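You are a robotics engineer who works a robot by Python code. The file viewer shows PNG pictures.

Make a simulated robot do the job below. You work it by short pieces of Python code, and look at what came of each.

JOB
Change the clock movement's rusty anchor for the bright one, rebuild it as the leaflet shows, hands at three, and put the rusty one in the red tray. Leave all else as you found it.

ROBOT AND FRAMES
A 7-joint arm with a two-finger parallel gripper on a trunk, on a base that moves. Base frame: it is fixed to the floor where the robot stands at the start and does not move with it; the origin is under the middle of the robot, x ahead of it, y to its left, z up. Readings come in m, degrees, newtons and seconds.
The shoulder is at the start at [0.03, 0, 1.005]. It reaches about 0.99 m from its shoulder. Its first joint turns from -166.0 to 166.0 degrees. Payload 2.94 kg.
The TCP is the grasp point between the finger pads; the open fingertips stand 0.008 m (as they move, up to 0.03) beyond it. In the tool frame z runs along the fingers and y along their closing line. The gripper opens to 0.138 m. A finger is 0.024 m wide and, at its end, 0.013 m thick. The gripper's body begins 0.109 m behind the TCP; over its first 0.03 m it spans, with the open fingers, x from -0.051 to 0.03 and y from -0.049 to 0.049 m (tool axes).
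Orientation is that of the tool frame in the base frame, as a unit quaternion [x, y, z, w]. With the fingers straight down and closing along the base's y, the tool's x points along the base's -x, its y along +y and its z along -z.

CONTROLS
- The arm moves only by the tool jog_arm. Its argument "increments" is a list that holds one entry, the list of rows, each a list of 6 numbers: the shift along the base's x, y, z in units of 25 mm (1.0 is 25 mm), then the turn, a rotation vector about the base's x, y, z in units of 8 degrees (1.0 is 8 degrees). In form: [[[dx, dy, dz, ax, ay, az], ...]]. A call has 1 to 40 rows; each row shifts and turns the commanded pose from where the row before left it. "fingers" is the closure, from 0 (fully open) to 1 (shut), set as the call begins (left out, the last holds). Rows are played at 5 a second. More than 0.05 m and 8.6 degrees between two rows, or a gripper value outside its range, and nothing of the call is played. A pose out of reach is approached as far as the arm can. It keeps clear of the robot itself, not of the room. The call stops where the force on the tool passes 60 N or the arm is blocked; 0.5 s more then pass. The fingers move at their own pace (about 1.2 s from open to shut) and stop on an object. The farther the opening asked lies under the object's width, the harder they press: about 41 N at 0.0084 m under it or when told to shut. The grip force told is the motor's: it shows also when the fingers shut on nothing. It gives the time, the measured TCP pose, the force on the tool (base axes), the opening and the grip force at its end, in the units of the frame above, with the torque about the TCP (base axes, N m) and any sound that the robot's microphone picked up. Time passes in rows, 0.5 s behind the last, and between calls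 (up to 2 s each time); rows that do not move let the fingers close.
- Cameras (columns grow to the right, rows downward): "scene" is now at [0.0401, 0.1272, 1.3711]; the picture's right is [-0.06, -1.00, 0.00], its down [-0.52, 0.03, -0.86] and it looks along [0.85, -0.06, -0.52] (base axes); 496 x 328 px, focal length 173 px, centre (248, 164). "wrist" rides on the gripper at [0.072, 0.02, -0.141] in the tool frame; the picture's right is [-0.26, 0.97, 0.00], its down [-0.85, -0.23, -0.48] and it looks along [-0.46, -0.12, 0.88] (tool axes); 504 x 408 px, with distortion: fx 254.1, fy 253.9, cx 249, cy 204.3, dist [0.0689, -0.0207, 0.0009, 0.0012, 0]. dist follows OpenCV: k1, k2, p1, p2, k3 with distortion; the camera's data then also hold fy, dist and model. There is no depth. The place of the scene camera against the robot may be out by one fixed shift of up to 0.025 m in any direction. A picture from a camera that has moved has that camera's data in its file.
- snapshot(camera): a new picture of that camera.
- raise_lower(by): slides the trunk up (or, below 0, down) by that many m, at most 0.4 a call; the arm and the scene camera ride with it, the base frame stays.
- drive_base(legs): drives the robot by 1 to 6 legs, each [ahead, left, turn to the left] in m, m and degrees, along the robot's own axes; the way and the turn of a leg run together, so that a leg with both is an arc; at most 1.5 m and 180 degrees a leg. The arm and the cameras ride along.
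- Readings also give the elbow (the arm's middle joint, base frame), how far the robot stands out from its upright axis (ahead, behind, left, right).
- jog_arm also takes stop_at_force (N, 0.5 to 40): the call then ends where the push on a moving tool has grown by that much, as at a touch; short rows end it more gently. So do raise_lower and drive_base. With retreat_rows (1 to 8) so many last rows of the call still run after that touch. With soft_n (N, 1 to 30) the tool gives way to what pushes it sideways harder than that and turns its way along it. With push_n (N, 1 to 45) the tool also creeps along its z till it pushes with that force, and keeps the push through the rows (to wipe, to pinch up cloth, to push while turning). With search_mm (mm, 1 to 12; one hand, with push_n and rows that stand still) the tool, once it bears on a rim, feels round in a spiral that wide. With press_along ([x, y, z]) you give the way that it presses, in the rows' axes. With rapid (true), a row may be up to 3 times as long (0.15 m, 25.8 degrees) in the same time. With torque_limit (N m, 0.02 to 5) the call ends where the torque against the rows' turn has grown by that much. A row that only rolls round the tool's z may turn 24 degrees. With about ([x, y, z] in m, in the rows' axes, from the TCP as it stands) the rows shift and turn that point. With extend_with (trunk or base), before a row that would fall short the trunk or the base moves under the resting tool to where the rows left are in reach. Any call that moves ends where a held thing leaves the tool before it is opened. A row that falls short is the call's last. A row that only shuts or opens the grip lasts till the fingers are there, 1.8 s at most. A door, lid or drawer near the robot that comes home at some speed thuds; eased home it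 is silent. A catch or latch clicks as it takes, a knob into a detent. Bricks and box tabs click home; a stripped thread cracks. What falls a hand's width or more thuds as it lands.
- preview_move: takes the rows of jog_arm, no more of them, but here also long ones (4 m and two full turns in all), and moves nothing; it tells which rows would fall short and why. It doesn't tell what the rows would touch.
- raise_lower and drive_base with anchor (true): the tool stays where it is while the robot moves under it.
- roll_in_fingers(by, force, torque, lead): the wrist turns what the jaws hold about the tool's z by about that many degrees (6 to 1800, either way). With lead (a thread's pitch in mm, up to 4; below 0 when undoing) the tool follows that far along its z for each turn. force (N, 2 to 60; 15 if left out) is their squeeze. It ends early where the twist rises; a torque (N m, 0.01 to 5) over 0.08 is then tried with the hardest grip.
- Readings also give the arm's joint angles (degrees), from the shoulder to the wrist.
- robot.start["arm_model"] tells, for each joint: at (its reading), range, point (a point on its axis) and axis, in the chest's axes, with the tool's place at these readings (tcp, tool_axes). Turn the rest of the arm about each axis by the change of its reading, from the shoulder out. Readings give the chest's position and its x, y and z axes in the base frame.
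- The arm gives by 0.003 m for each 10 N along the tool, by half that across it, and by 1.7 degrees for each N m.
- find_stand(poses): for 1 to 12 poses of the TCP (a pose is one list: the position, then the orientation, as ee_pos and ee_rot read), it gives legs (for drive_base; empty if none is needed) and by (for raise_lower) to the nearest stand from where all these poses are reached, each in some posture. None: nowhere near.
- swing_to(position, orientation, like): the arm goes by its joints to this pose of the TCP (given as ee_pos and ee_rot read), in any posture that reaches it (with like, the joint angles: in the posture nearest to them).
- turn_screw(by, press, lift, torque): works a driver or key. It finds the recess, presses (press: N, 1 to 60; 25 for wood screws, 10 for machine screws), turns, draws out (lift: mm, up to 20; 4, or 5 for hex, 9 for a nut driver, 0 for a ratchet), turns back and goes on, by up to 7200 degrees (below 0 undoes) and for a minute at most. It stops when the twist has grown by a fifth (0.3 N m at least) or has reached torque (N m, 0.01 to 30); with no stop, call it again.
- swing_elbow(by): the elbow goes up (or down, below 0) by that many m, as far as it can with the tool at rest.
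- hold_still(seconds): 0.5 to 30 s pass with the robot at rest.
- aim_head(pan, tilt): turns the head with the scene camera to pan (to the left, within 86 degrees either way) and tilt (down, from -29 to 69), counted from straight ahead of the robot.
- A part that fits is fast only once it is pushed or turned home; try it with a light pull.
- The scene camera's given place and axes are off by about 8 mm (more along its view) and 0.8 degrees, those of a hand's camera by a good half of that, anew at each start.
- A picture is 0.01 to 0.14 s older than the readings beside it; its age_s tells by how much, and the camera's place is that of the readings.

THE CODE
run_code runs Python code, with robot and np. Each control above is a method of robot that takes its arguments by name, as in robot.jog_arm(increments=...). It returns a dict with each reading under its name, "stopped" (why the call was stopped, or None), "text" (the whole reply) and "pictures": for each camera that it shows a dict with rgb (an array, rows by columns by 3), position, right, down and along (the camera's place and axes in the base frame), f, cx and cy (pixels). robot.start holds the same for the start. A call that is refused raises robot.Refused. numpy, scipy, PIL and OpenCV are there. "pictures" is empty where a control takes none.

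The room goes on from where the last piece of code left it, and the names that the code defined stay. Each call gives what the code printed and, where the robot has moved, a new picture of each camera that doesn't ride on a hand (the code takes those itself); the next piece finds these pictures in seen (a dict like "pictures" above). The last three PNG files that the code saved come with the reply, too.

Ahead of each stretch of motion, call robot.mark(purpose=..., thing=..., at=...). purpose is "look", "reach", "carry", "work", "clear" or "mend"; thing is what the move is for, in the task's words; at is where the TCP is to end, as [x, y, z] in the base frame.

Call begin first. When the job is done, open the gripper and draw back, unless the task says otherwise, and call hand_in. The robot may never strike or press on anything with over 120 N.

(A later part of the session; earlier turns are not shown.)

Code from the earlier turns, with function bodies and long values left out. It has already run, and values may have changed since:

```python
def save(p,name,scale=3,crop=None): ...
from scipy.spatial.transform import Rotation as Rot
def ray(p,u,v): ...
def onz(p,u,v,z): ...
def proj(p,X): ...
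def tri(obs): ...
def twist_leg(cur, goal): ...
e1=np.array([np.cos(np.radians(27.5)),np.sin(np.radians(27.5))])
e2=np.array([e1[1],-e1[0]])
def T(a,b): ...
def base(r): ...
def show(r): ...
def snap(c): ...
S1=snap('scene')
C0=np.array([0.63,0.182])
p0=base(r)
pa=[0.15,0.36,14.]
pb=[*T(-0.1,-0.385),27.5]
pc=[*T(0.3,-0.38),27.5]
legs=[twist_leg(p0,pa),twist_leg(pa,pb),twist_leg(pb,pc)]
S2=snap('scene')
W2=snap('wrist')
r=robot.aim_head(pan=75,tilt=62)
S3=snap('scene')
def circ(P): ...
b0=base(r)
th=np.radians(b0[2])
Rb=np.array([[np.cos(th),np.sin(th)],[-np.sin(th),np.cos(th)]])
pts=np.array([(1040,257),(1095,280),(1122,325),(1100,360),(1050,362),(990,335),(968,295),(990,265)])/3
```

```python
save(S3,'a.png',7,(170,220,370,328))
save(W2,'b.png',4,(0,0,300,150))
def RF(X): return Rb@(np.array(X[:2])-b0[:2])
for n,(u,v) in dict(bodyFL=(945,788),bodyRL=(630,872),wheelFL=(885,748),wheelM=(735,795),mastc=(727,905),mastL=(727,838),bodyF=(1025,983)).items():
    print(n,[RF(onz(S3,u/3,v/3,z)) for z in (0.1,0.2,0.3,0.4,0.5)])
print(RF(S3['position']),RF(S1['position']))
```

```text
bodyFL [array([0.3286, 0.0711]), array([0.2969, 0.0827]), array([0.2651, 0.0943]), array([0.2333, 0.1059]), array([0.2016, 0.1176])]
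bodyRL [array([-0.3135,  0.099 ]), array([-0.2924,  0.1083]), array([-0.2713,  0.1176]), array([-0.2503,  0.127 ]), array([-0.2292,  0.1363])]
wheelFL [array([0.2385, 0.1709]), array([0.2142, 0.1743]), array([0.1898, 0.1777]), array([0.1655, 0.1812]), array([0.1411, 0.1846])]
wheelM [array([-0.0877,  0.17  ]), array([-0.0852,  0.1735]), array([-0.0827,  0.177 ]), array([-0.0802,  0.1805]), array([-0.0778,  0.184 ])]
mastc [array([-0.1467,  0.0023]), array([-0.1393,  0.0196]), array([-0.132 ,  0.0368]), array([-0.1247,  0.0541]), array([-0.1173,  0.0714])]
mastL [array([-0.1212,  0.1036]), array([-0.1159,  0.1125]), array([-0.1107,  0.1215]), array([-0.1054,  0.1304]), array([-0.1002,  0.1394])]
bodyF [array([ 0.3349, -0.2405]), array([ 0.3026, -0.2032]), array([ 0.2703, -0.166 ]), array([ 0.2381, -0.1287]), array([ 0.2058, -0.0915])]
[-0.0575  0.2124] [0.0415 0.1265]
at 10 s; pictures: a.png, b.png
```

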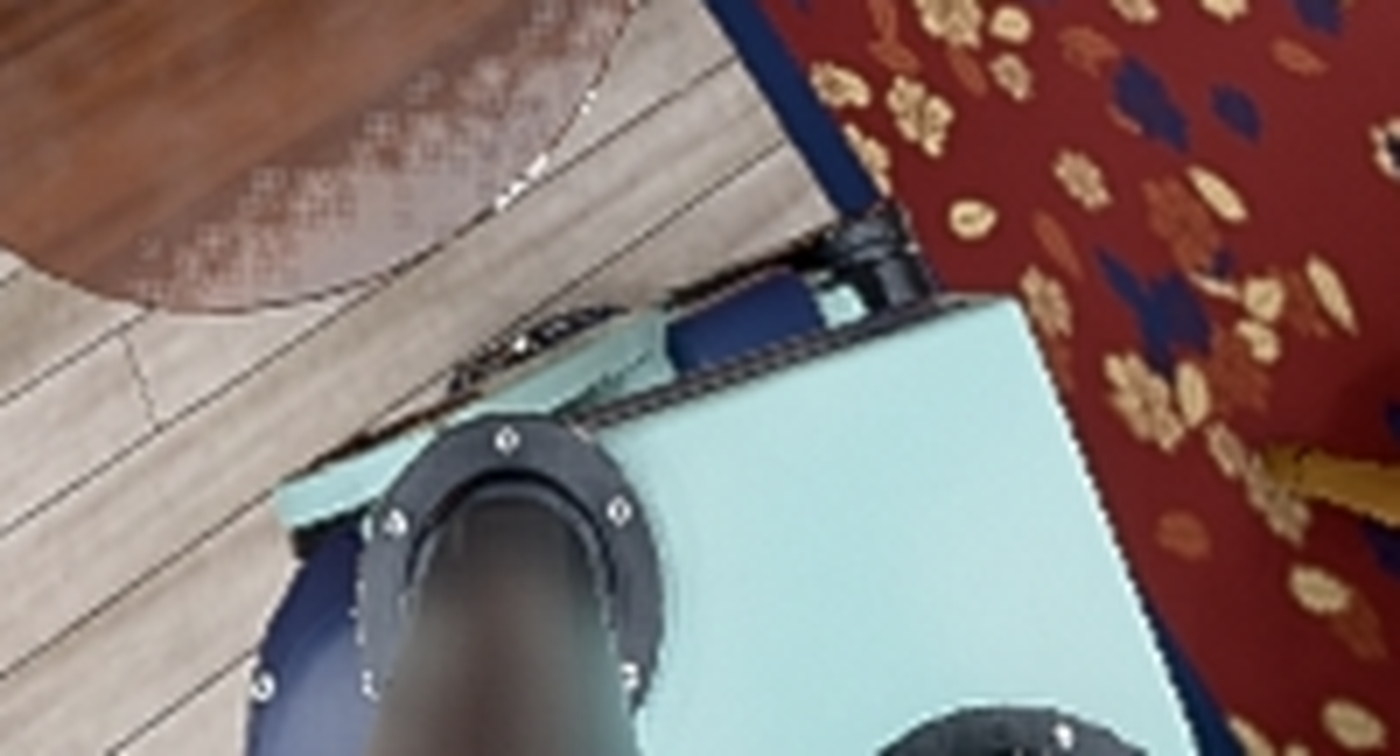

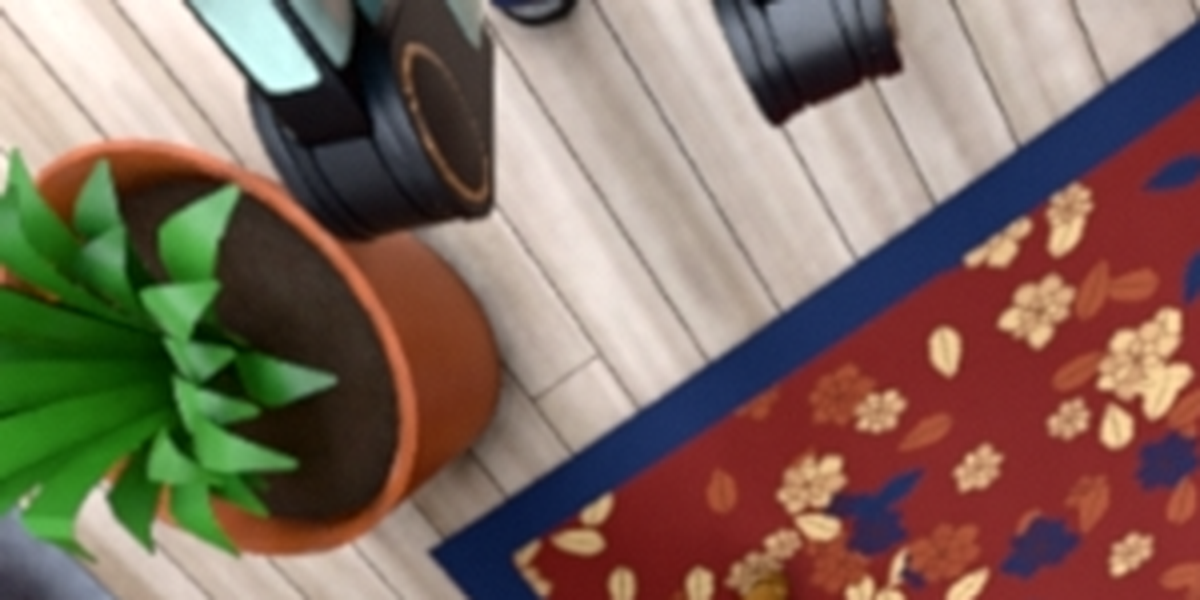

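```python
def outline():
    xs=np.linspace(-0.285,0.24,22);ys=np.linspace(-0.2,0.2,17)
    return np.array([(x,y) for x in xs for y in (-0.2,0.2)]+[(x,y) for y in ys for x in (-0.285,0.24)])
OL=outline()
def clear(p):
    t=np.radians(p[2]);R=np.array([[np.cos(t),-np.sin(t)],[np.sin(t),np.cos(t)]]);P=OL@R.T+p[:2]
    out=[np.linalg.norm(P-c,axis=1).min()-rad for c,rad in [((-0.114,0.567),0.235),((0.44,-0.165),0.15),((0.78,1.23),0.2)]]
    a=(P-C0)@e1;b=(P-C0)@e2
    out.append(np.hypot(np.maximum(0,np.maximum(-a,a-0.6)),np.maximum(0,np.maximum(-b,b-1.4))).min())
    return np.array(out)
def along(p,leg,n=20):
    out=[]
    for s in np.linspace(0,1,n+1):
        a=np.radians(leg[2])*s
        V=np.eye(2)*s if abs(a)<1e-9 else np.array([[np.sin(a),-(1-np.cos(a))],[1-np.cos(a),np.sin(a)]])/a*s
        t=np.radians(p[2]);R=np.array([[np.cos(t),-np.sin(t)],[np.sin(t),np.cos(t)]])
        out.append(np.r_[np.array(p[:2])+R@V@np.array(leg[:2]),p[2]+leg[2]*s])
    return out
def check(ws,verbose=True):
    legs=[twist_leg(a,b) for a,b in zip(ws[:-1],ws[1:])];m=[]
    for a,l in zip(ws,legs):
        c=np.array([clear(p) for p in along(a,l)]);m.append(c)
        if verbose: print(np.round(l,3),c.min(0),c[3:].min(0))
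    return legs,m
print(clear(np.array(b0)))
from scipy.optimize import minimize
pD=[*T(0.45,-0.33),27.5]
def cost(x):
    ws=[b0,list(x[:3]),list(x[3:6]),pD];l,m=check(ws,False)
    c=np.vstack([m[0][2:],m[1],m[2]]);return np.log(np.exp(-c*60).sum())+0.0001*(x[2]-30)**2+0.0001*(x[5]-35)**2
o=minimize(cost,[0.3,0.24,30,0.5,0.55,45],method='Nelder-Mead',options=dict(maxfev=500,initial_simplex=np.array([0.3,0.24,30,0.5,0.55,45])+np.vstack([np.zeros(6),np.diag([.03,.03,8,.03,.03,8])])))
print(o.x);ws=[b0,list(o.x[:3]),list(o.x[3:]),pD];legs,m=check(ws)
```

```text
[0.0191 0.0196 0.7459 0.249 ]
[ 0.0973  0.0751 48.1003  2.0322  1.3155 23.9092]
[-0.075 -0.049 37.2  ] [0.0191 0.0196 0.7459 0.2315] [0.04   0.0341 0.755  0.2315]
[  2.312  -0.135 -24.191] [0.051  0.0524 0.069  0.0719] [0.0734 0.0524 0.069  0.0719]
[-1.316 -0.069  3.591] [0.4305 0.4553 0.1052 0.13  ] [0.4305 0.4553 0.1052 0.13  ]
at 10 s; pictures: none, as the robot has not moved
```

```python
def cost(x):
    ws=[b0,list(x[:3]),list(x[3:6]),pD];l,m=check(ws,False)
    c=np.vstack([m[0][1:],m[1],m[2]]);L=sum(np.hypot(a[0],a[1])+abs(a[2])*0.004 for a in l)
    return np.log(np.exp(-c*80).sum())+3*L
best=None
for x0 in ([0.17,0.17,35,0.45,0.45,45],[0.2,0.2,30,0.45,0.5,40]):
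    o=minimize(cost,x0,method='Nelder-Mead',options=dict(maxfev=600,initial_simplex=np.array(x0)+np.vstack([np.zeros(6),np.diag([.02,.02,6,.03,.03,8])])))
    print(o.fun,o.x);ws=[b0,list(o.x[:3]),list(o.x[3:]),pD];legs,m=check(ws)
    print(m[0][:8])
```

```text
3.4277349919812883 [ 0.1929  0.1686 44.144   0.8757  0.6818 31.5229]
[ 0.057 -0.012 33.244] [0.0191 0.0196 0.7261 0.126 ] [0.0341 0.0367 0.7261 0.126 ]
[  0.856  -0.013 -12.621] [0.0608 0.0615 0.1144 0.0744] [0.0608 0.0634 0.1144 0.0744]
[ 0.001  0.    -4.023] [0.4215 0.455  0.1175 0.1104] [0.4227 0.455  0.1196 0.1133]
[[0.0191 0.0196 0.7459 0.249 ]
 [0.0243 0.0258 0.7429 0.2439]
 [0.0296 0.0314 0.7402 0.2387]
 [0.0341 0.0367 0.7377 0.2329]
 [0.0386 0.0417 0.7354 0.2269]
 [0.0427 0.0459 0.7334 0.2204]
 [0.0465 0.0503 0.7316 0.2136]
 [0.05   0.0536 0.73   0.2064]]
3.439797392221871 [ 0.2414  0.2104 43.5074  0.8768  0.6825 31.1592]
[ 0.12   0.004 32.607] [0.0191 0.0196 0.6691 0.0878] [0.0322 0.0382 0.6691 0.0878]
[  0.793  -0.01  -12.348] [0.0618 0.059  0.1157 0.0742] [0.0618 0.0631 0.1157 0.0742]
[ 0.    -0.    -3.659] [0.4233 0.4553 0.1188 0.1122] [0.4242 0.4553 0.1205 0.1148]
[[0.0191 0.0196 0.7459 0.249 ]
 [0.0235 0.0263 0.7403 0.2408]
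 [0.0279 0.0329 0.7349 0.2324]
 [0.0322 0.0382 0.7296 0.2236]
 [0.0359 0.0435 0.7245 0.2143]
 [0.0396 0.0485 0.7195 0.2048]
 [0.0433 0.0525 0.7148 0.1948]
 [0.0465 0.0562 0.7101 0.1846]]
at 10 s; pictures: none, as the robot has not moved
```

```python
ws=[b0,[0.195,0.17,44.],[0.876,0.685,31.]];legs,m=check(ws)
robot.mark(purpose='reach',thing='the clock movement, round the table to its front',at=[1.1,1.05,1.02])
r=robot.drive_base(legs=legs);show(r)
if r['stopped'] is None:
    r=robot.aim_head(pan=-25,tilt=42)
S4=snap('scene');W4=snap('wrist')
save(S4,'a.png',3);save(W4,'b.png',2)
```

```text
[ 0.059 -0.012 33.1  ] [0.0191 0.0196 0.7245 0.1239] [0.034  0.0366 0.7245 0.1239]
[  0.856  -0.006 -13.   ] [0.0581 0.0612 0.1139 0.0762] [0.0581 0.0644 0.1139 0.0762]
{'time': 22.5, 'stopped': None, 'ee_pos': [1.0921, 1.0601, 1.0193], 'ee_rot': [-0.274, 0.962, 0.0, -0.001], 'contact_force': [-0.5, 0.3, 0.0], 'torque': [0.02, -0.02, -0.01], 'grip_width': 0.1381, 'finger_force': 0.0, 'joint angles': [-19.6, 4.4, 10.3, 102.7, -0.8, 73.0, 30.1], 'robot x, y, heading': [0.8718, 0.6894, 31.8]}
['stops so far: 2']
at 25 s; pictures: scene, a.png, b.png
```

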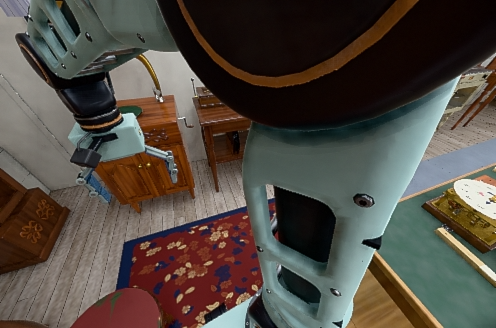

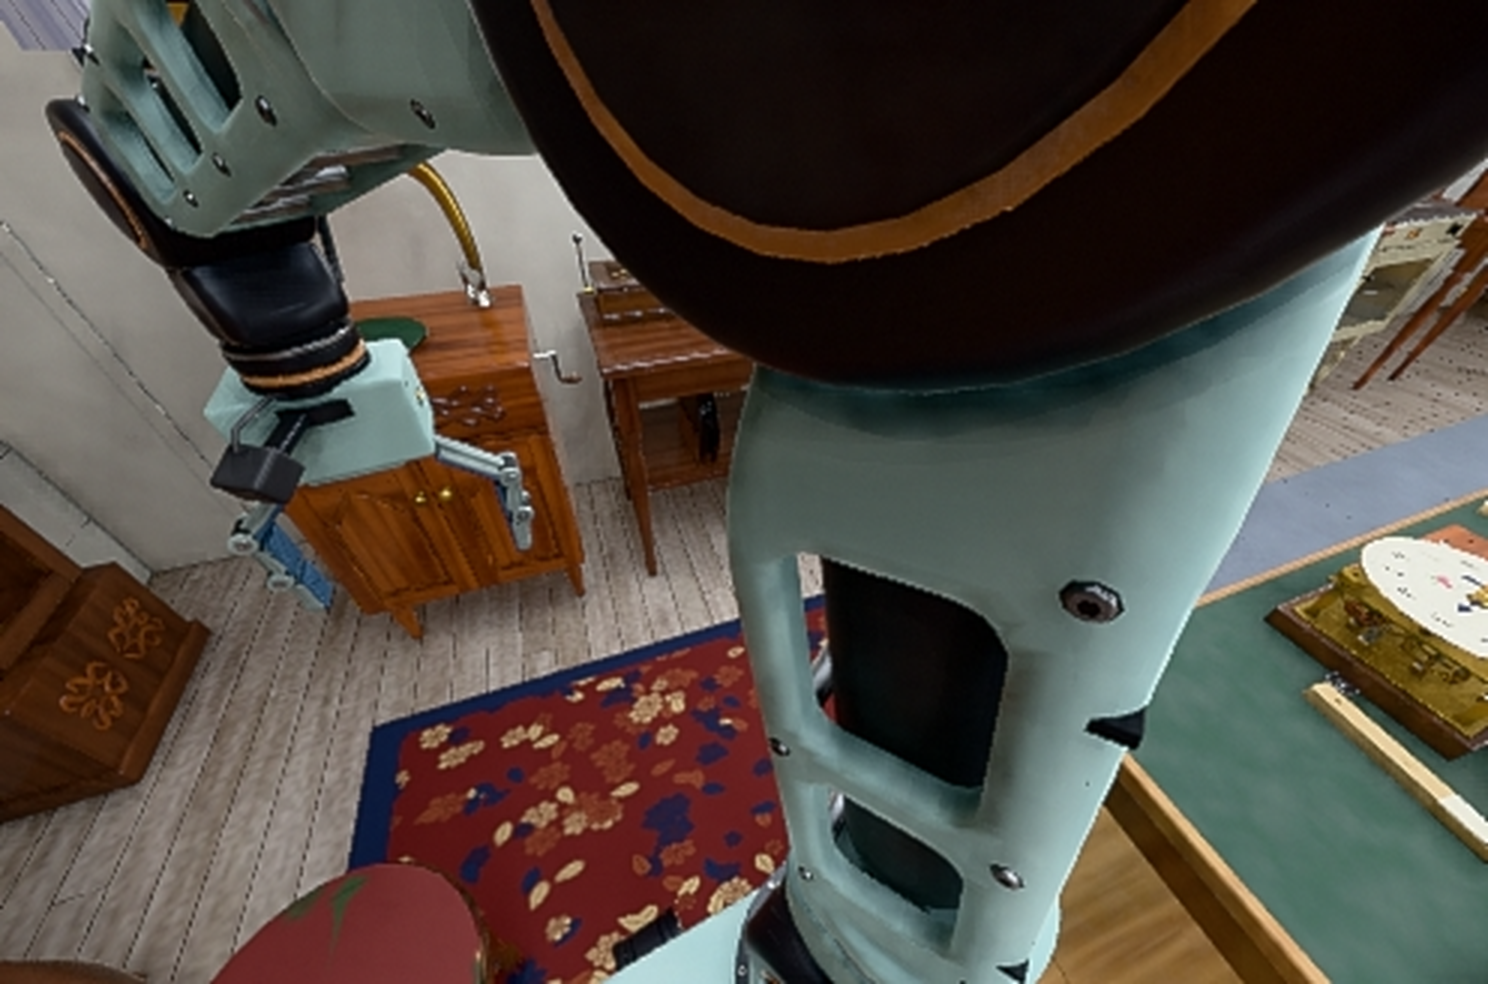

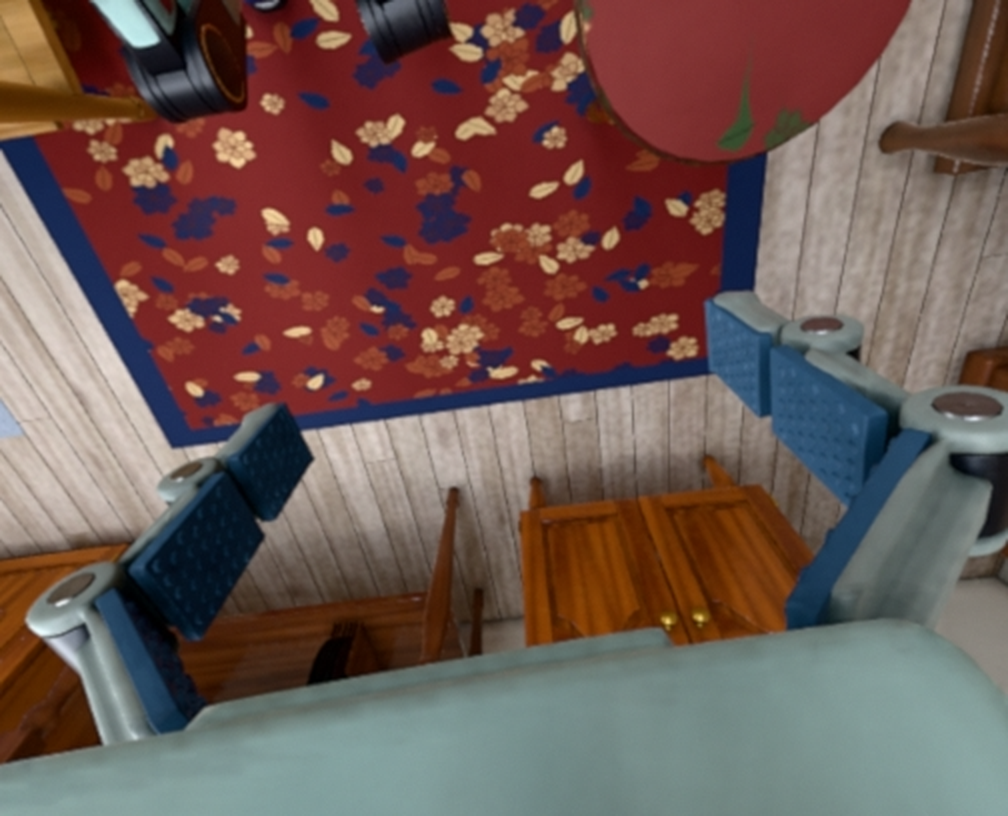

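```python
def TE(X): d=np.array(X[:2])-C0; return np.array([d@e1,d@e2])
for n,(u,v) in dict(dress1=(0,280),dress2=(65,272),leg=(77,55),side=(227,244),gram=(267,240),rugc=(86,223),blue=(10,217)).items():
    X=onz(W4,u,v,0);print(n,X,TE(X))
for n,(u,v) in dict(edge1=(1200,600),edge2=(1487,490),edgeL=(1125,760),edgeL2=(1320,983),cb1=(1265,618),cb2=(1462,760),stick=(1312,690)).items():
    print(n,[TE(onz(S4,u/3,v/3,z)) for z in (0.77,0.79,0.81)])
for n,(u,v) in dict(blue1=(1260,483),blue2=(1487,415),legs=(1355,387),x=(1310,390)).items():
    print(n,TE(onz(S4,u/3,v/3,0)))
save(S4,'a.png',8,(380,150,496,300))
```

```text
dress1 [ 2.529 -0.039  0.   ] [1.5824 1.0729]
dress2 [2.3664 0.3149 0.    ] [1.6016 0.6839]
leg [1.1893 0.4003 0.    ] [0.5969 0.0646]
side [1.9055 1.1737 0.    ] [ 1.5893 -0.2907]
gram [1.814 1.382 0.   ] [ 1.6043 -0.5177]
rugc [1.9793 0.4257 0.    ] [1.3094 0.4069]
blue [2.0465 0.0657 0.    ] [1.2028 0.7572]
edge1 [array([0.6393, 0.2987]), array([0.6331, 0.2736]), array([0.6269, 0.2485])]
edge2 [array([0.6276, 0.9638]), array([0.6218, 0.9157]), array([0.6161, 0.8676])]
edgeL [array([0.5221, 0.0261]), array([0.52  , 0.0104]), array([ 0.5179, -0.0053])]
edgeL2 [array([0.3382, 0.026 ]), array([0.3424, 0.0103]), array([ 0.3466, -0.0054])]
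cb1 [array([0.5889, 0.351 ]), array([0.5845, 0.3241]), array([0.5801, 0.2972])]
cb2 [array([0.3962, 0.3605]), array([0.3984, 0.3333]), array([0.4007, 0.306 ])]
stick [array([0.5028, 0.2983]), array([0.5013, 0.2732]), array([0.4999, 0.2481])]
blue1 [1.1895 2.0295]
blue2 [1.1426 3.5196]
legs [1.5161 3.2386]
x [1.5769 2.9958]
at 25 s; pictures: a.png
```

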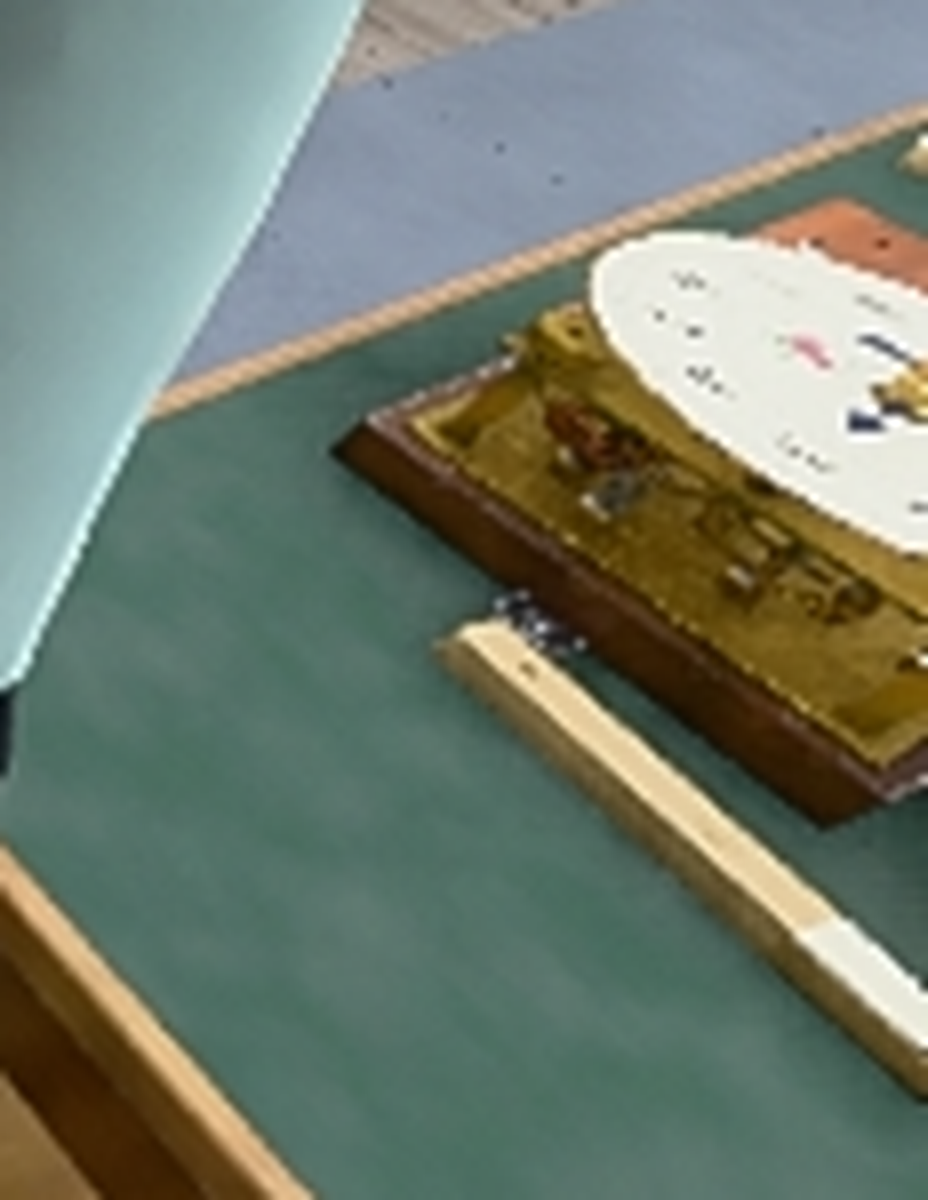

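```python
def clear(p):
    t=np.radians(p[2]);R=np.array([[np.cos(t),-np.sin(t)],[np.sin(t),np.cos(t)]]);P=OL@R.T+p[:2]
    out=[np.linalg.norm(P-np.array((0.78,1.23)),axis=1).min()-0.2]
    a=(P-C0)@e1;b=(P-C0)@e2
    out.append(np.hypot(np.maximum(0,np.maximum(-a,a-0.635)),np.maximum(0,np.maximum(-b,b-1.6))).min())
    out.append(1.58-a.max())
    h=R@np.array([0.384,0.198])+p[:2]; out.append(1.58-(h-C0)@e1)
    return np.array(out)
b0=base(r)
ws=[b0,[*T(0.80,-0.31),12.],[*T(1.05,0.02),-62.],[*T(1.03,0.46),-152.5]];legs,m=check(ws)
if min(c.min() for c in m)>0.05:
    robot.mark(purpose='reach',thing='the clock movement',at=[*T(0.646,0.658),1.02])
    r=robot.drive_base(legs=legs);show(r)
    r=robot.aim_head(pan=0,tilt=42)
    S5=snap('scene');W5=snap('wrist')
    save(S5,'a.png',3);save(W5,'b.png',2)
```

```text
[  0.354   0.006 -19.8  ] [0.084  0.1177 0.4953 0.3571] [0.084  0.1354 0.4953 0.3571]
[  0.444  -0.003 -74.   ] [0.073  0.1431 0.2787 0.2088] [0.0798 0.1574 0.2787 0.2088]
[  0.363   0.329 -90.5  ] [0.44   0.155  0.1039 0.3287] [0.5071 0.155  0.1039 0.3811]
{'time': 34.0, 'stopped': None, 'ee_pos': [1.523, -0.1074, 1.0205], 'ee_rot': [0.969, 0.248, 0.0, 0.0], 'contact_force': [-1.0, -0.5, 0.3], 'torque': [0.02, 0.03, 0.03], 'grip_width': 0.1381, 'finger_force': 0.1, 'joint angles': [-19.6, 4.4, 10.3, 102.7, -0.8, 73.0, 30.1], 'robot x, y, heading': [1.761, 0.2518, -151.3]}
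['stops so far: 2', 'cut short: leg 2, 3']
at 35 s; pictures: scene, a.png, b.png
```

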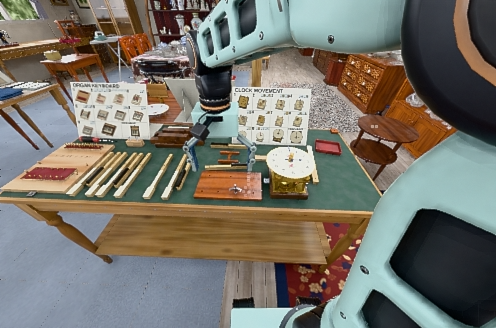

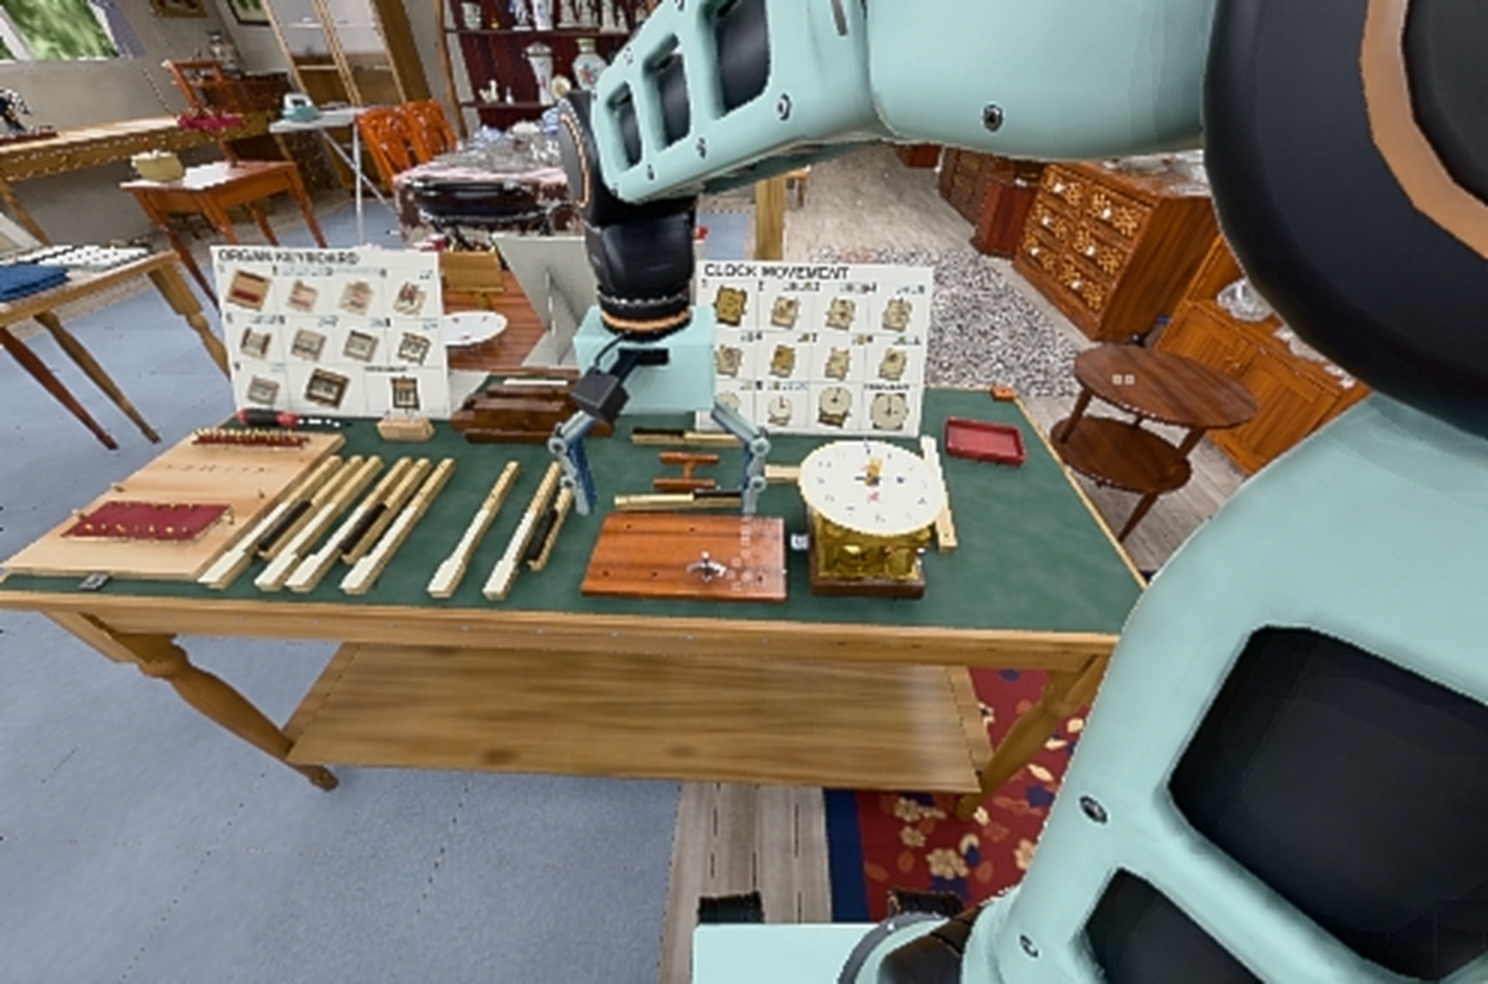

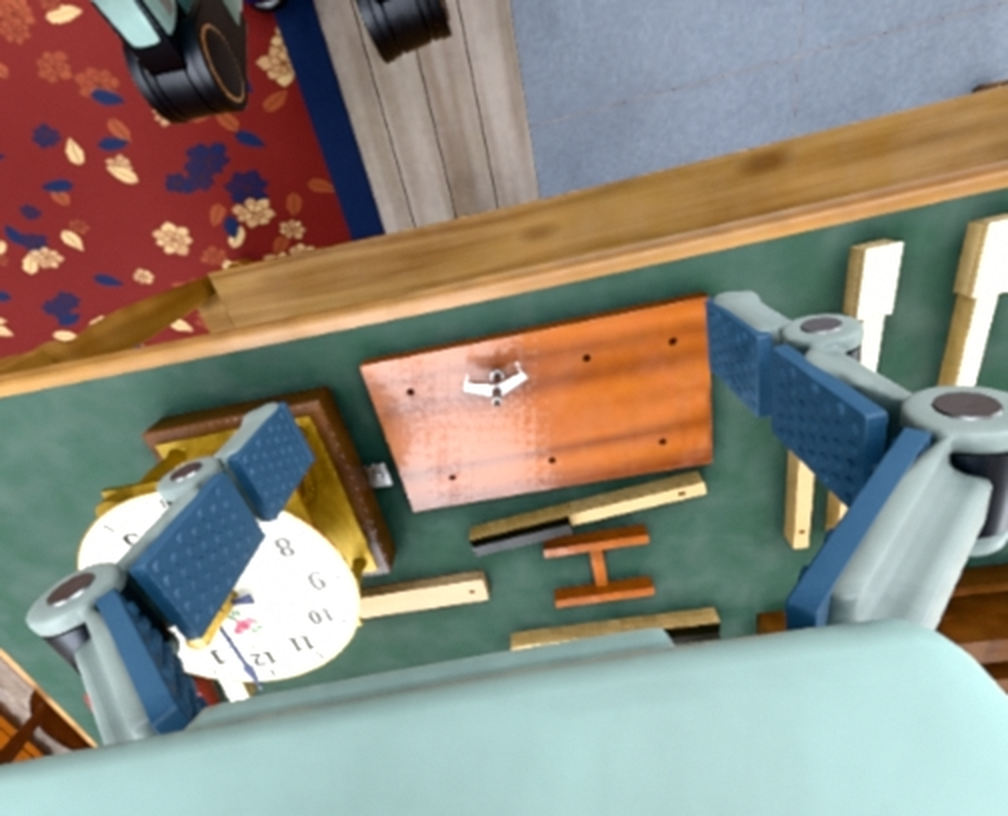

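```python
print(r['text'])
save(S5,'a.png',14,(225,82,320,150))
save(S5,'b.png',10,(185,135,350,210))
save(W5,'c.png',5,(20,130,380,360))
```

```text
time: 35.2
ee_pos: [1.5228, -0.1076, 1.0204]
ee_rot: [0.969, 0.248, 0.0, 0.0]
contact_force: [-0.7, 0.0, -0.1]
torque: [0.0, -0.01, 0.04]
grip_width: 0.1381
finger_force: 0.1
joint angles: [-19.6, 4.4, 10.3, 102.7, -0.8, 73.0, 30.1]
elbow: [1.703, 0.1912, 1.3585]
trunk travel left (down, up): [-0.225, 0.229]
robot x, y, heading: [1.7609, 0.2515, -151.3]
stands out: [0.435, 0.283, 0.292, 0.283]
chest position: [1.7616, 0.2517, 1.0045]
chest axes: [[-0.8761, -0.4822, 0.0], [0.4822, -0.8761, 0.0], [0.0, 0.0, 1.0]]
head pan, tilt: [0.1, 42.1]
stops so far: 2
at 35 s; pictures: a.png, b.png, c.png
```

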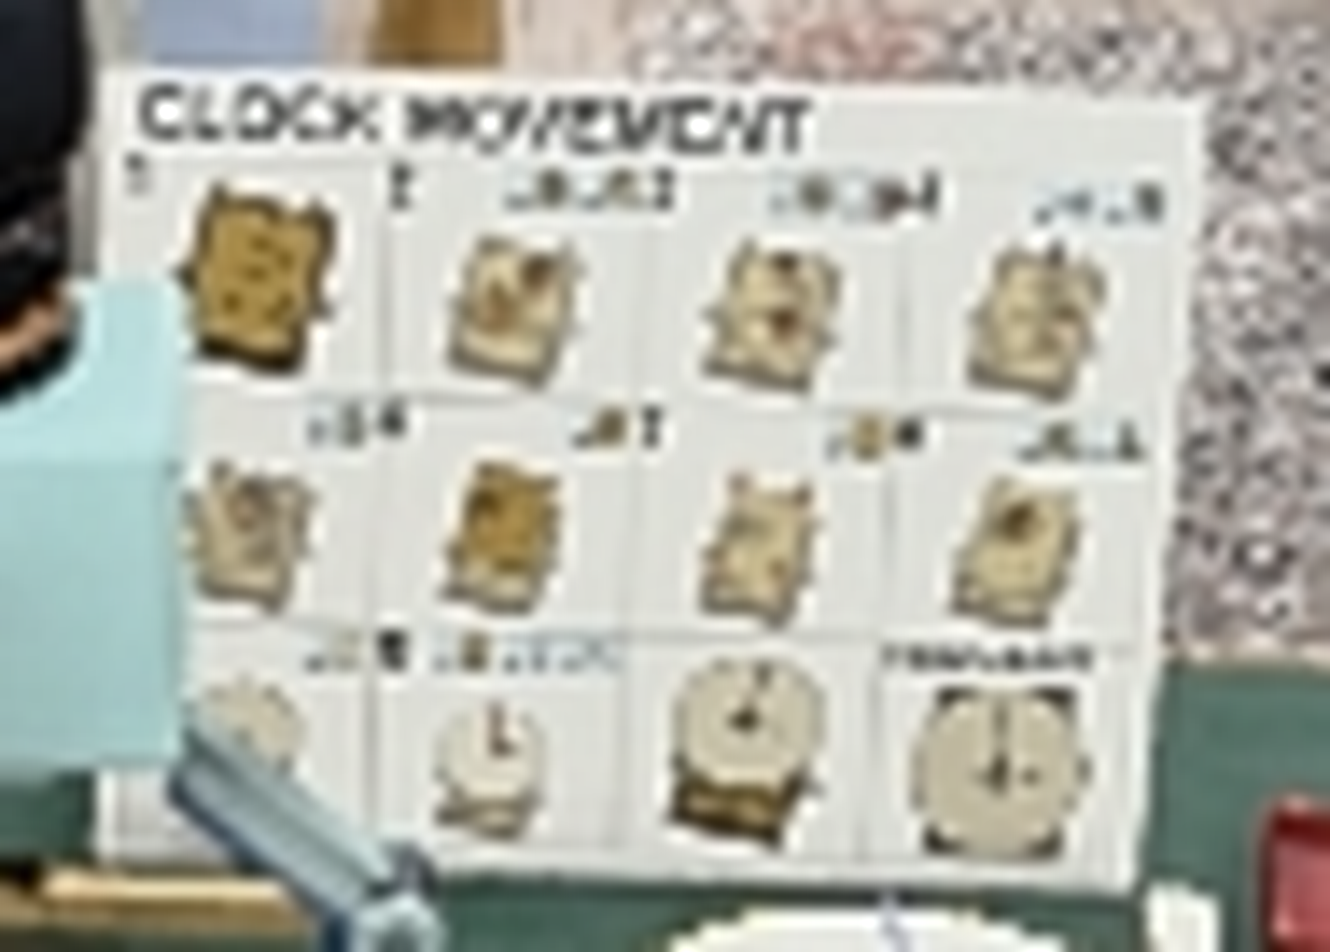

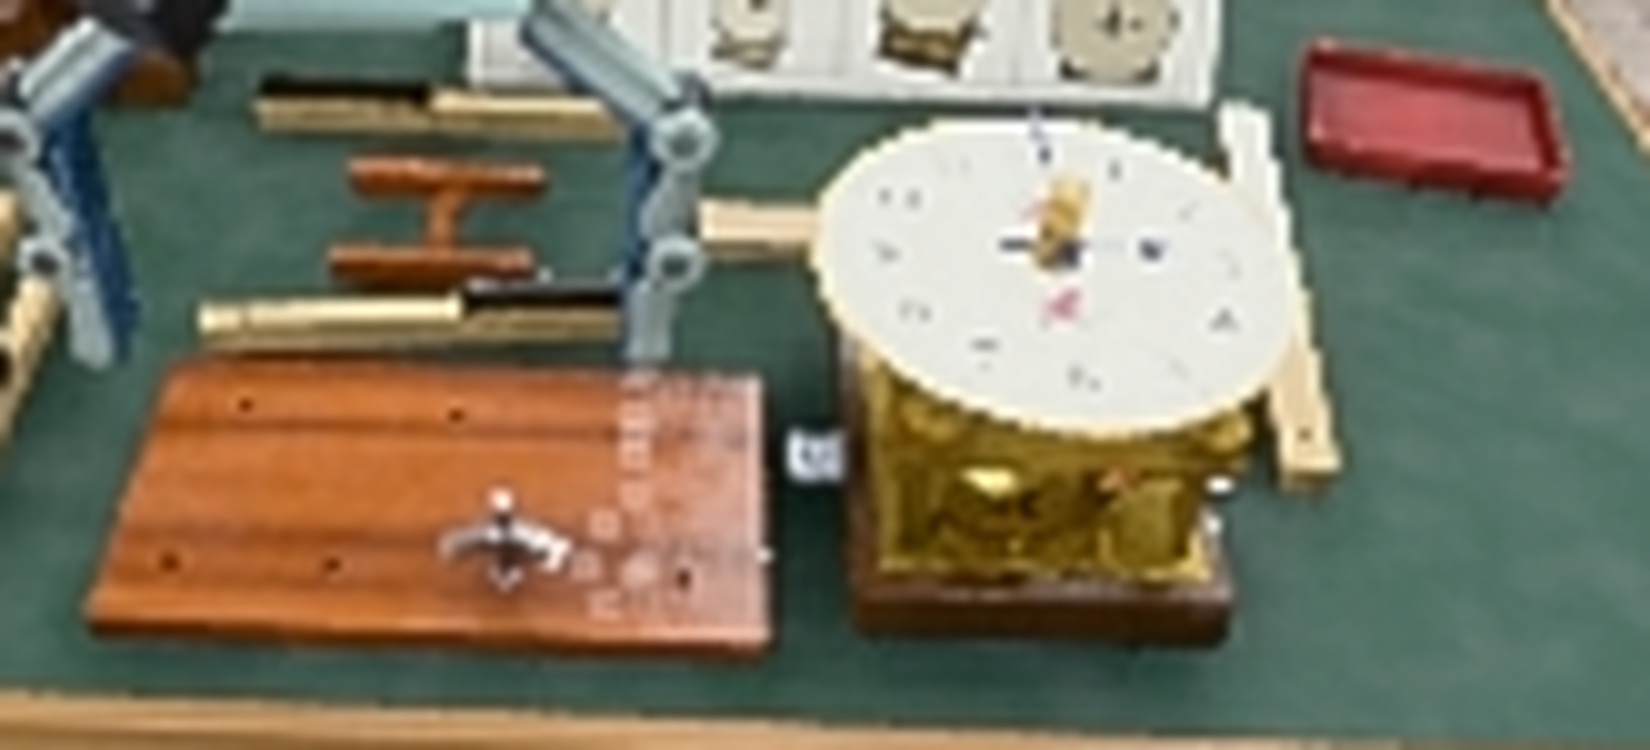

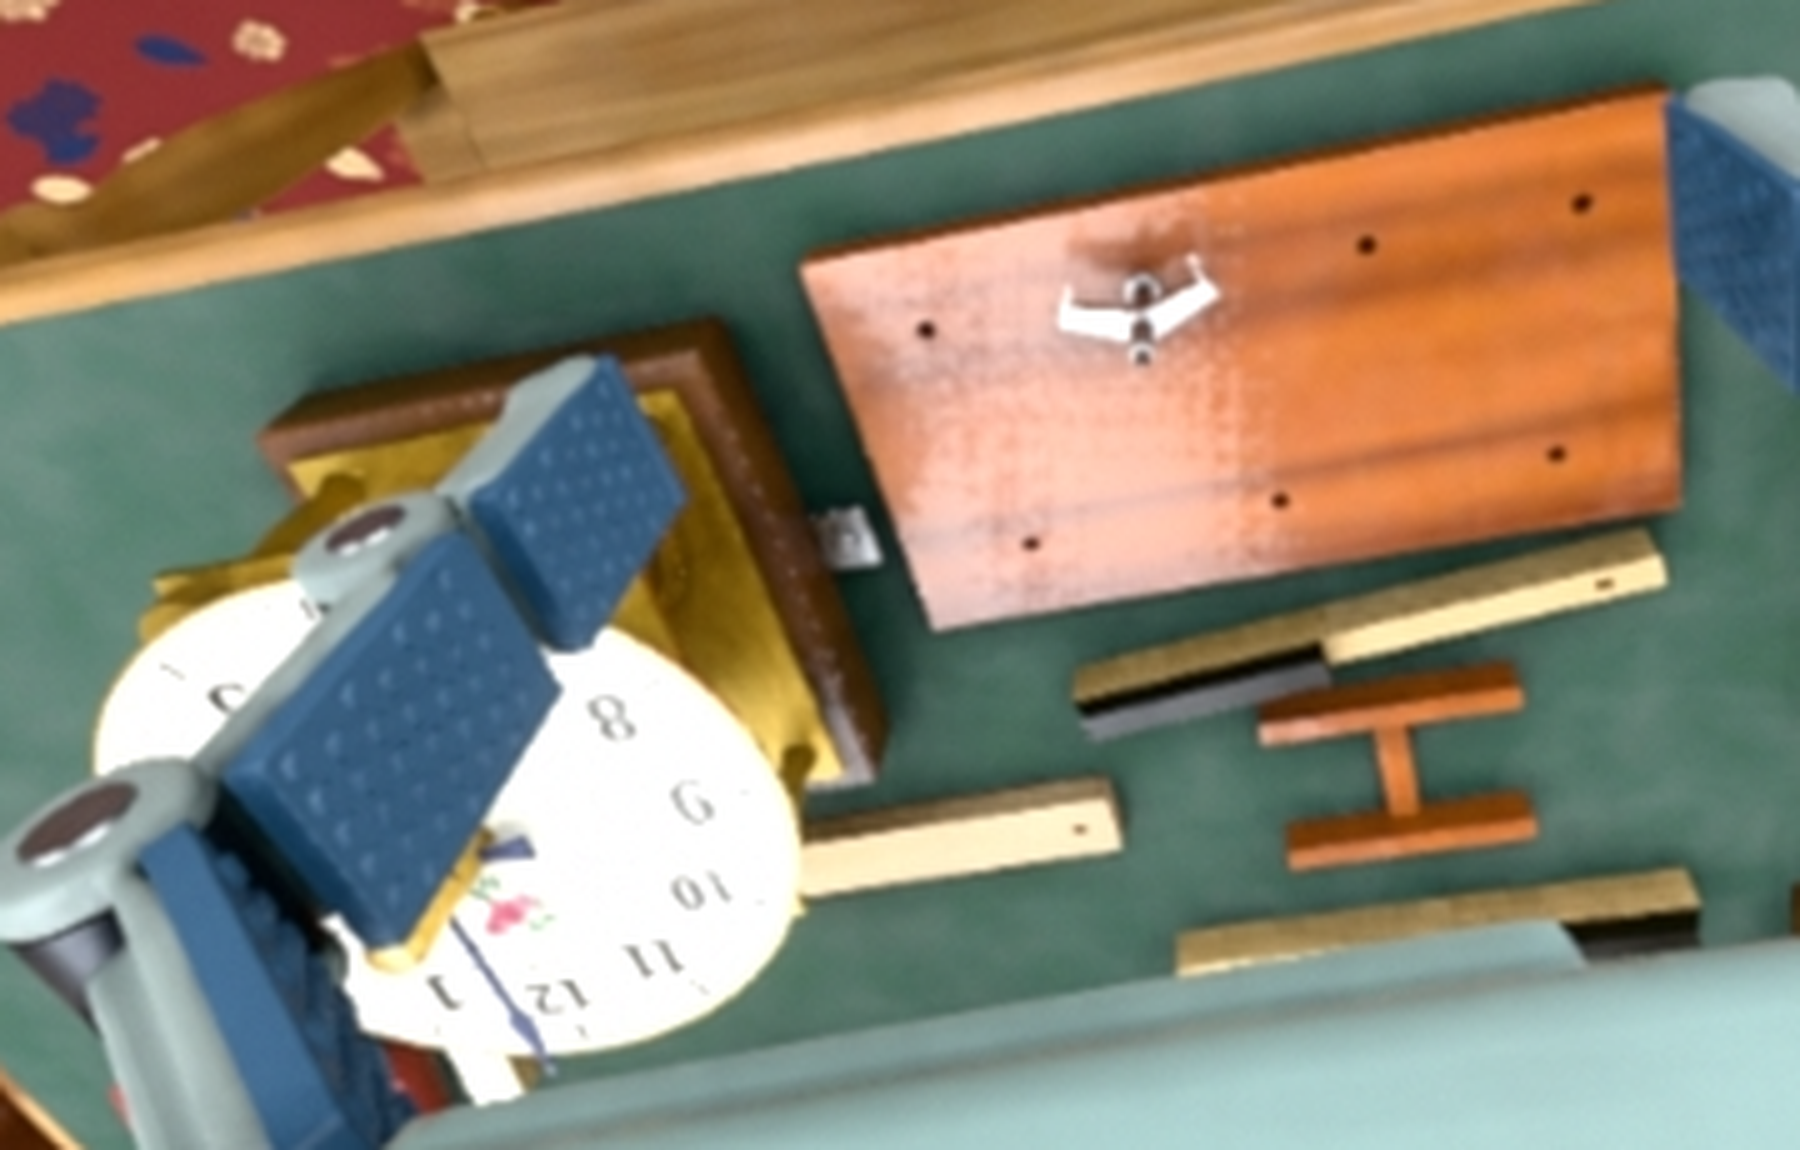

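```python
HD=np.radians(-151.2); O=np.array([1.7616,0.2517,0.]); RL=Rot.from_euler('z',HD).as_matrix()
def toL(X): return (np.array(X,float)-O)@RL
def toB(X): return np.array(X,float)@RL.T+O
def camL(p):
    q=dict(p); q['position']=toL(p['position'])
    for k in ('right','down','along'): q[k]=np.array(p[k])@RL
    return q
s5=camL(S5);w5=camL(W5)
def sb(x,y): return (s5,185+x/10-0.5,135+y/10-0.5)
def wc(x,y): return (w5,20+x/5-0.5,130+y/5-0.5)
for n,a,b in [('h1',(168,562),(1582,203)),('h2',(332,566),(1367,245)),('h4',(685,578),(927,329)),('h5',(246,404),(1556,454)),('h6',(457,414),(1280,500)),('anchortop',(502,497),(1142,355)),('clip',(815,452),(845,538)),('basecorner',(855,600),(722,322)),('handtip',(1035,112),(550,1072)),('knob',(1072,182),(390,960))]:
    print(n,tri([sb(*a),wc(*b)]))
for z in (0.78,0.79,0.80):
    print(z,[onz(s5,u,v,z) for u,v in [(231.5,143.5),(305.5,145.3),(328,147),(300,211),(100,202)]])
print('leaf top rays',ray(s5,232,87),ray(s5,311,89))
```

```text
h1 (array([0.473 , 0.3156, 0.8052]), [0.008, 0.008])
h2 (array([0.4631, 0.2493, 0.8171]), [0.0063, 0.0063])
h4 (array([0.4537, 0.1145, 0.8217]), [0.0033, 0.0033])
h5 (array([0.5396, 0.2925, 0.8301]), [0.0078, 0.0078])
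h6 (array([0.5282, 0.2056, 0.8376]), [0.0057, 0.0057])
anchortop (array([0.4546, 0.1817, 0.8684]), [0.0045, 0.0045])
clip (array([0.5209, 0.0604, 0.8193]), [0.0017, 0.0017])
basecorner (array([0.439 , 0.0532, 0.8219]), [0.0012, 0.0012])
handtip (array([ 0.5888, -0.0227,  0.9426]), [0.0001, 0.0001])
knob (array([ 0.5217, -0.022 ,  0.9587]), [0.0011, 0.0011])
0.78 [array([0.8328, 0.2304, 0.78  ]), array([ 0.8163, -0.1842,  0.78  ]), array([ 0.8007, -0.3045,  0.78  ]), array([ 0.3952, -0.0604,  0.78  ]), array([0.4344, 0.7212, 0.78  ])]
0.79 [array([0.8187, 0.2287, 0.79  ]), array([ 0.8025, -0.1786,  0.79  ]), array([ 0.7871, -0.2968,  0.79  ]), array([ 0.3887, -0.0569,  0.79  ]), array([0.4273, 0.7109, 0.79  ])]
0.8 [array([0.8045, 0.2271, 0.8   ]), array([ 0.7887, -0.173 ,  0.8   ]), array([ 0.7736, -0.289 ,  0.8   ]), array([ 0.3823, -0.0535,  0.8   ]), array([0.4201, 0.7006, 0.8   ])]
leaf top rays (array([0.0291, 0.1353, 1.3492]), array([ 0.9472,  0.0863, -0.3087])) (array([0.0291, 0.1353, 1.3492]), array([ 0.8995, -0.3153, -0.3026]))
at 35 s; pictures: none, as the robot has not moved
```

```python
from scipy.spatial.transform import Slerp
def poseL(r): return toL(r['ee_pos']), RL.T@Rot.from_quat(r['ee_rot']).as_matrix()
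D0=np.diag([-1.,1,-1])
def Rz(a): return Rot.from_euler('z',a,degrees=True).as_matrix()
def Ry(a): return Rot.from_euler('y',a,degrees=True).as_matrix()
def Rx(a): return Rot.from_euler('x',a,degrees=True).as_matrix()
def Rd(yaw=0,pitch=0): return Rz(yaw)@Ry(-pitch)@D0
st={'p':poseL(r)[0],'R':poseL(r)[1],'r':r}
pt,Rt=poseL(r)
CT=Rt.T@(w5['position']-pt); CR=Rt.T@np.stack([w5['right'],w5['down'],w5['along']],1)
print(CT,CR,pt,Rt)
def rows_for(wps,step=0.03,astep=7.,ease=True):
    # wps: list of (p,R) in L; returns rows (base axes)
    P=[st['p']]+[np.array(w[0],float) for w in wps]; R=[st['R']]
    for w in wps: R.append(w[1] if w[1] is not None else R[-1])
    seg=np.array([max(np.linalg.norm(P[i+1]-P[i])/step,np.degrees(Rot.from_matrix(R[i+1]@R[i].T).magnitude())/astep,1e-6) for i in range(len(wps))])
    cum=np.r_[0,np.cumsum(seg)];tot=cum[-1]
    if ease and tot>2.5:
        n=int(np.ceil(tot))+2; v=np.ones(n); v[0]=0.5; v[-1]=0.3; v[-2]=0.7
    else:
        n=max(1,int(np.ceil(tot-1e-6))); v=np.ones(n)
    s=np.r_[0,np.cumsum(v)]/v.sum()*tot; s[-1]=tot
    sl=Slerp(cum,Rot.from_matrix(np.array(R)))(np.clip(s,0,tot)); PP=np.stack([np.interp(s,cum,np.array(P)[:,k]) for k in range(3)],1)
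    rows=[]
    for i in range(n):
        rows.append([*(RL@(PP[i+1]-PP[i])/0.025),*(RL@(sl[i+1]*sl[i].inv()).as_rotvec(degrees=True)/8)])
    return [[float(x) for x in q] for q in rows],P[-1],R[-1]
def ypr(R):
    M=R@D0; return Rot.from_matrix(M).as_euler('ZYX',degrees=True)*[1,-1,1]
def rep(r):
    p,R=poseL(r)
    ex=[l for l in r['text'].split('\n') if not any(l.startswith(k) for k in ('time','ee_','contact_f','torque:','grip_w','finger_f','joint a','elbow','trunk t','robot x','stands','chest','head','stops so'))]
    print('t',r['time'],'p',p,'ypr',np.round(ypr(R),2),'F',np.round(np.array(r['contact_force'])@RL,1),'T',np.round(np.array(r['torque'])@RL,2),'w',r['grip_width'],'f',r['finger_force'],'q',r['joint angles'],ex if ex else '')
def jog(rows,pe=None,Re=None,**kw):
    r=robot.jog_arm(increments=[rows],**kw); st['r']=r
    if r['stopped'] or pe is None or any(k in kw for k in ('push_n','soft_n')): st['p'],st['R']=poseL(r)
    else: st['p'],st['R']=pe,Re
    rep(r); return r
def go(*wps,step=0.03,astep=7.,ease=True,hold=0,**kw):
    rows,pe,Re=rows_for(wps,step,astep,ease); rows+= [[0.]*6]*hold
    assert len(rows)<=40,len(rows)
    return jog(rows,pe,Re,**kw)
def prev(*wps):
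    rows,pe,Re=rows_for(wps,0.05,8,False); o=robot.preview_move(increments=[rows]); print(o['text'])
def mark(purpose,thing,at): robot.mark(purpose=purpose,thing=thing,at=[float(x) for x in toB(at)])
VW={}
def wsnap(name=None):
    o=robot.snapshot(camera='wrist'); p=camL(o['pictures']['wrist']); p['tp'],p['tR']=poseL(st['r']); p['w']=st['r']['grip_width']
    if name: VW[name]=p
    return p
def ssnap(): return camL(snap('scene'))
def cam_pose(c,al,right=(0,1,0)):
    al=np.array(al,float);al/=np.linalg.norm(al);ri=np.array(right,float);ri-=al*(ri@al);ri/=np.linalg.norm(ri)
    R=np.stack([ri,np.cross(al,ri),al],1)@CR.T
    return np.array(c)-R@CT,R
pv,Rv=cam_pose([0.665,0.11,1.045],[0.906,0,-0.423]);print(pv,ypr(Rv))
prev((pv+[-0.12,0,0.04],Rv),(pv,Rv),(pv+[0,-0.18,0],Rv))
```

```text
[ 0.0728  0.0196 -0.1415] [[-0.2599 -0.8485 -0.4612]
 [ 0.9657 -0.2285 -0.1238]
 [-0.0003 -0.4775  0.8787]] [0.3824 0.1998 1.0204] [[-1.      0.0015  0.    ]
 [ 0.0015  1.      0.    ]
 [ 0.      0.     -1.    ]]
[0.8097 0.11   0.9759] [ 18.4964  35.0052 -10.8823]
every row is in reach
at 35 s; pictures: scene
```

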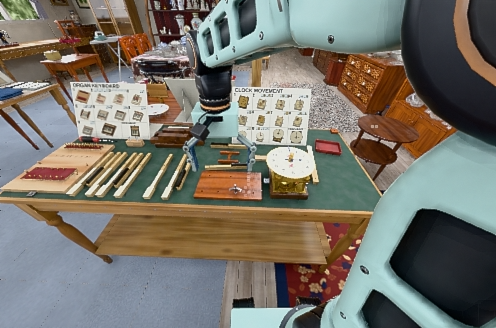

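```python
pv,Rv=cam_pose([0.65,0.10,1.055],[0.906,0,-0.423])
mark('look','the leaflet',pv)
r=go((np.array([0.62,0.15,1.04]),Rd(10,22)),(pv,Rv),step=0.04)
w=wsnap('L1');save(w['rgb'][::-1,::-1],'a.png',3.5)
```

```text
t 38.3 p [0.795  0.1009 0.984 ] ypr [ 18.45  34.81 -10.81] F [ 0.8 -0.1  0.5] T [-0.02 -0.04 -0.02] w 0.1381 f 0.0 q [-7.8, 41.6, 3.0, 61.7, -11.5, 41.2, 0.6] ["joints allow a turn about the tool's z of: [200.0, -190.0]"]
at 38 s; pictures: scene, a.png
```

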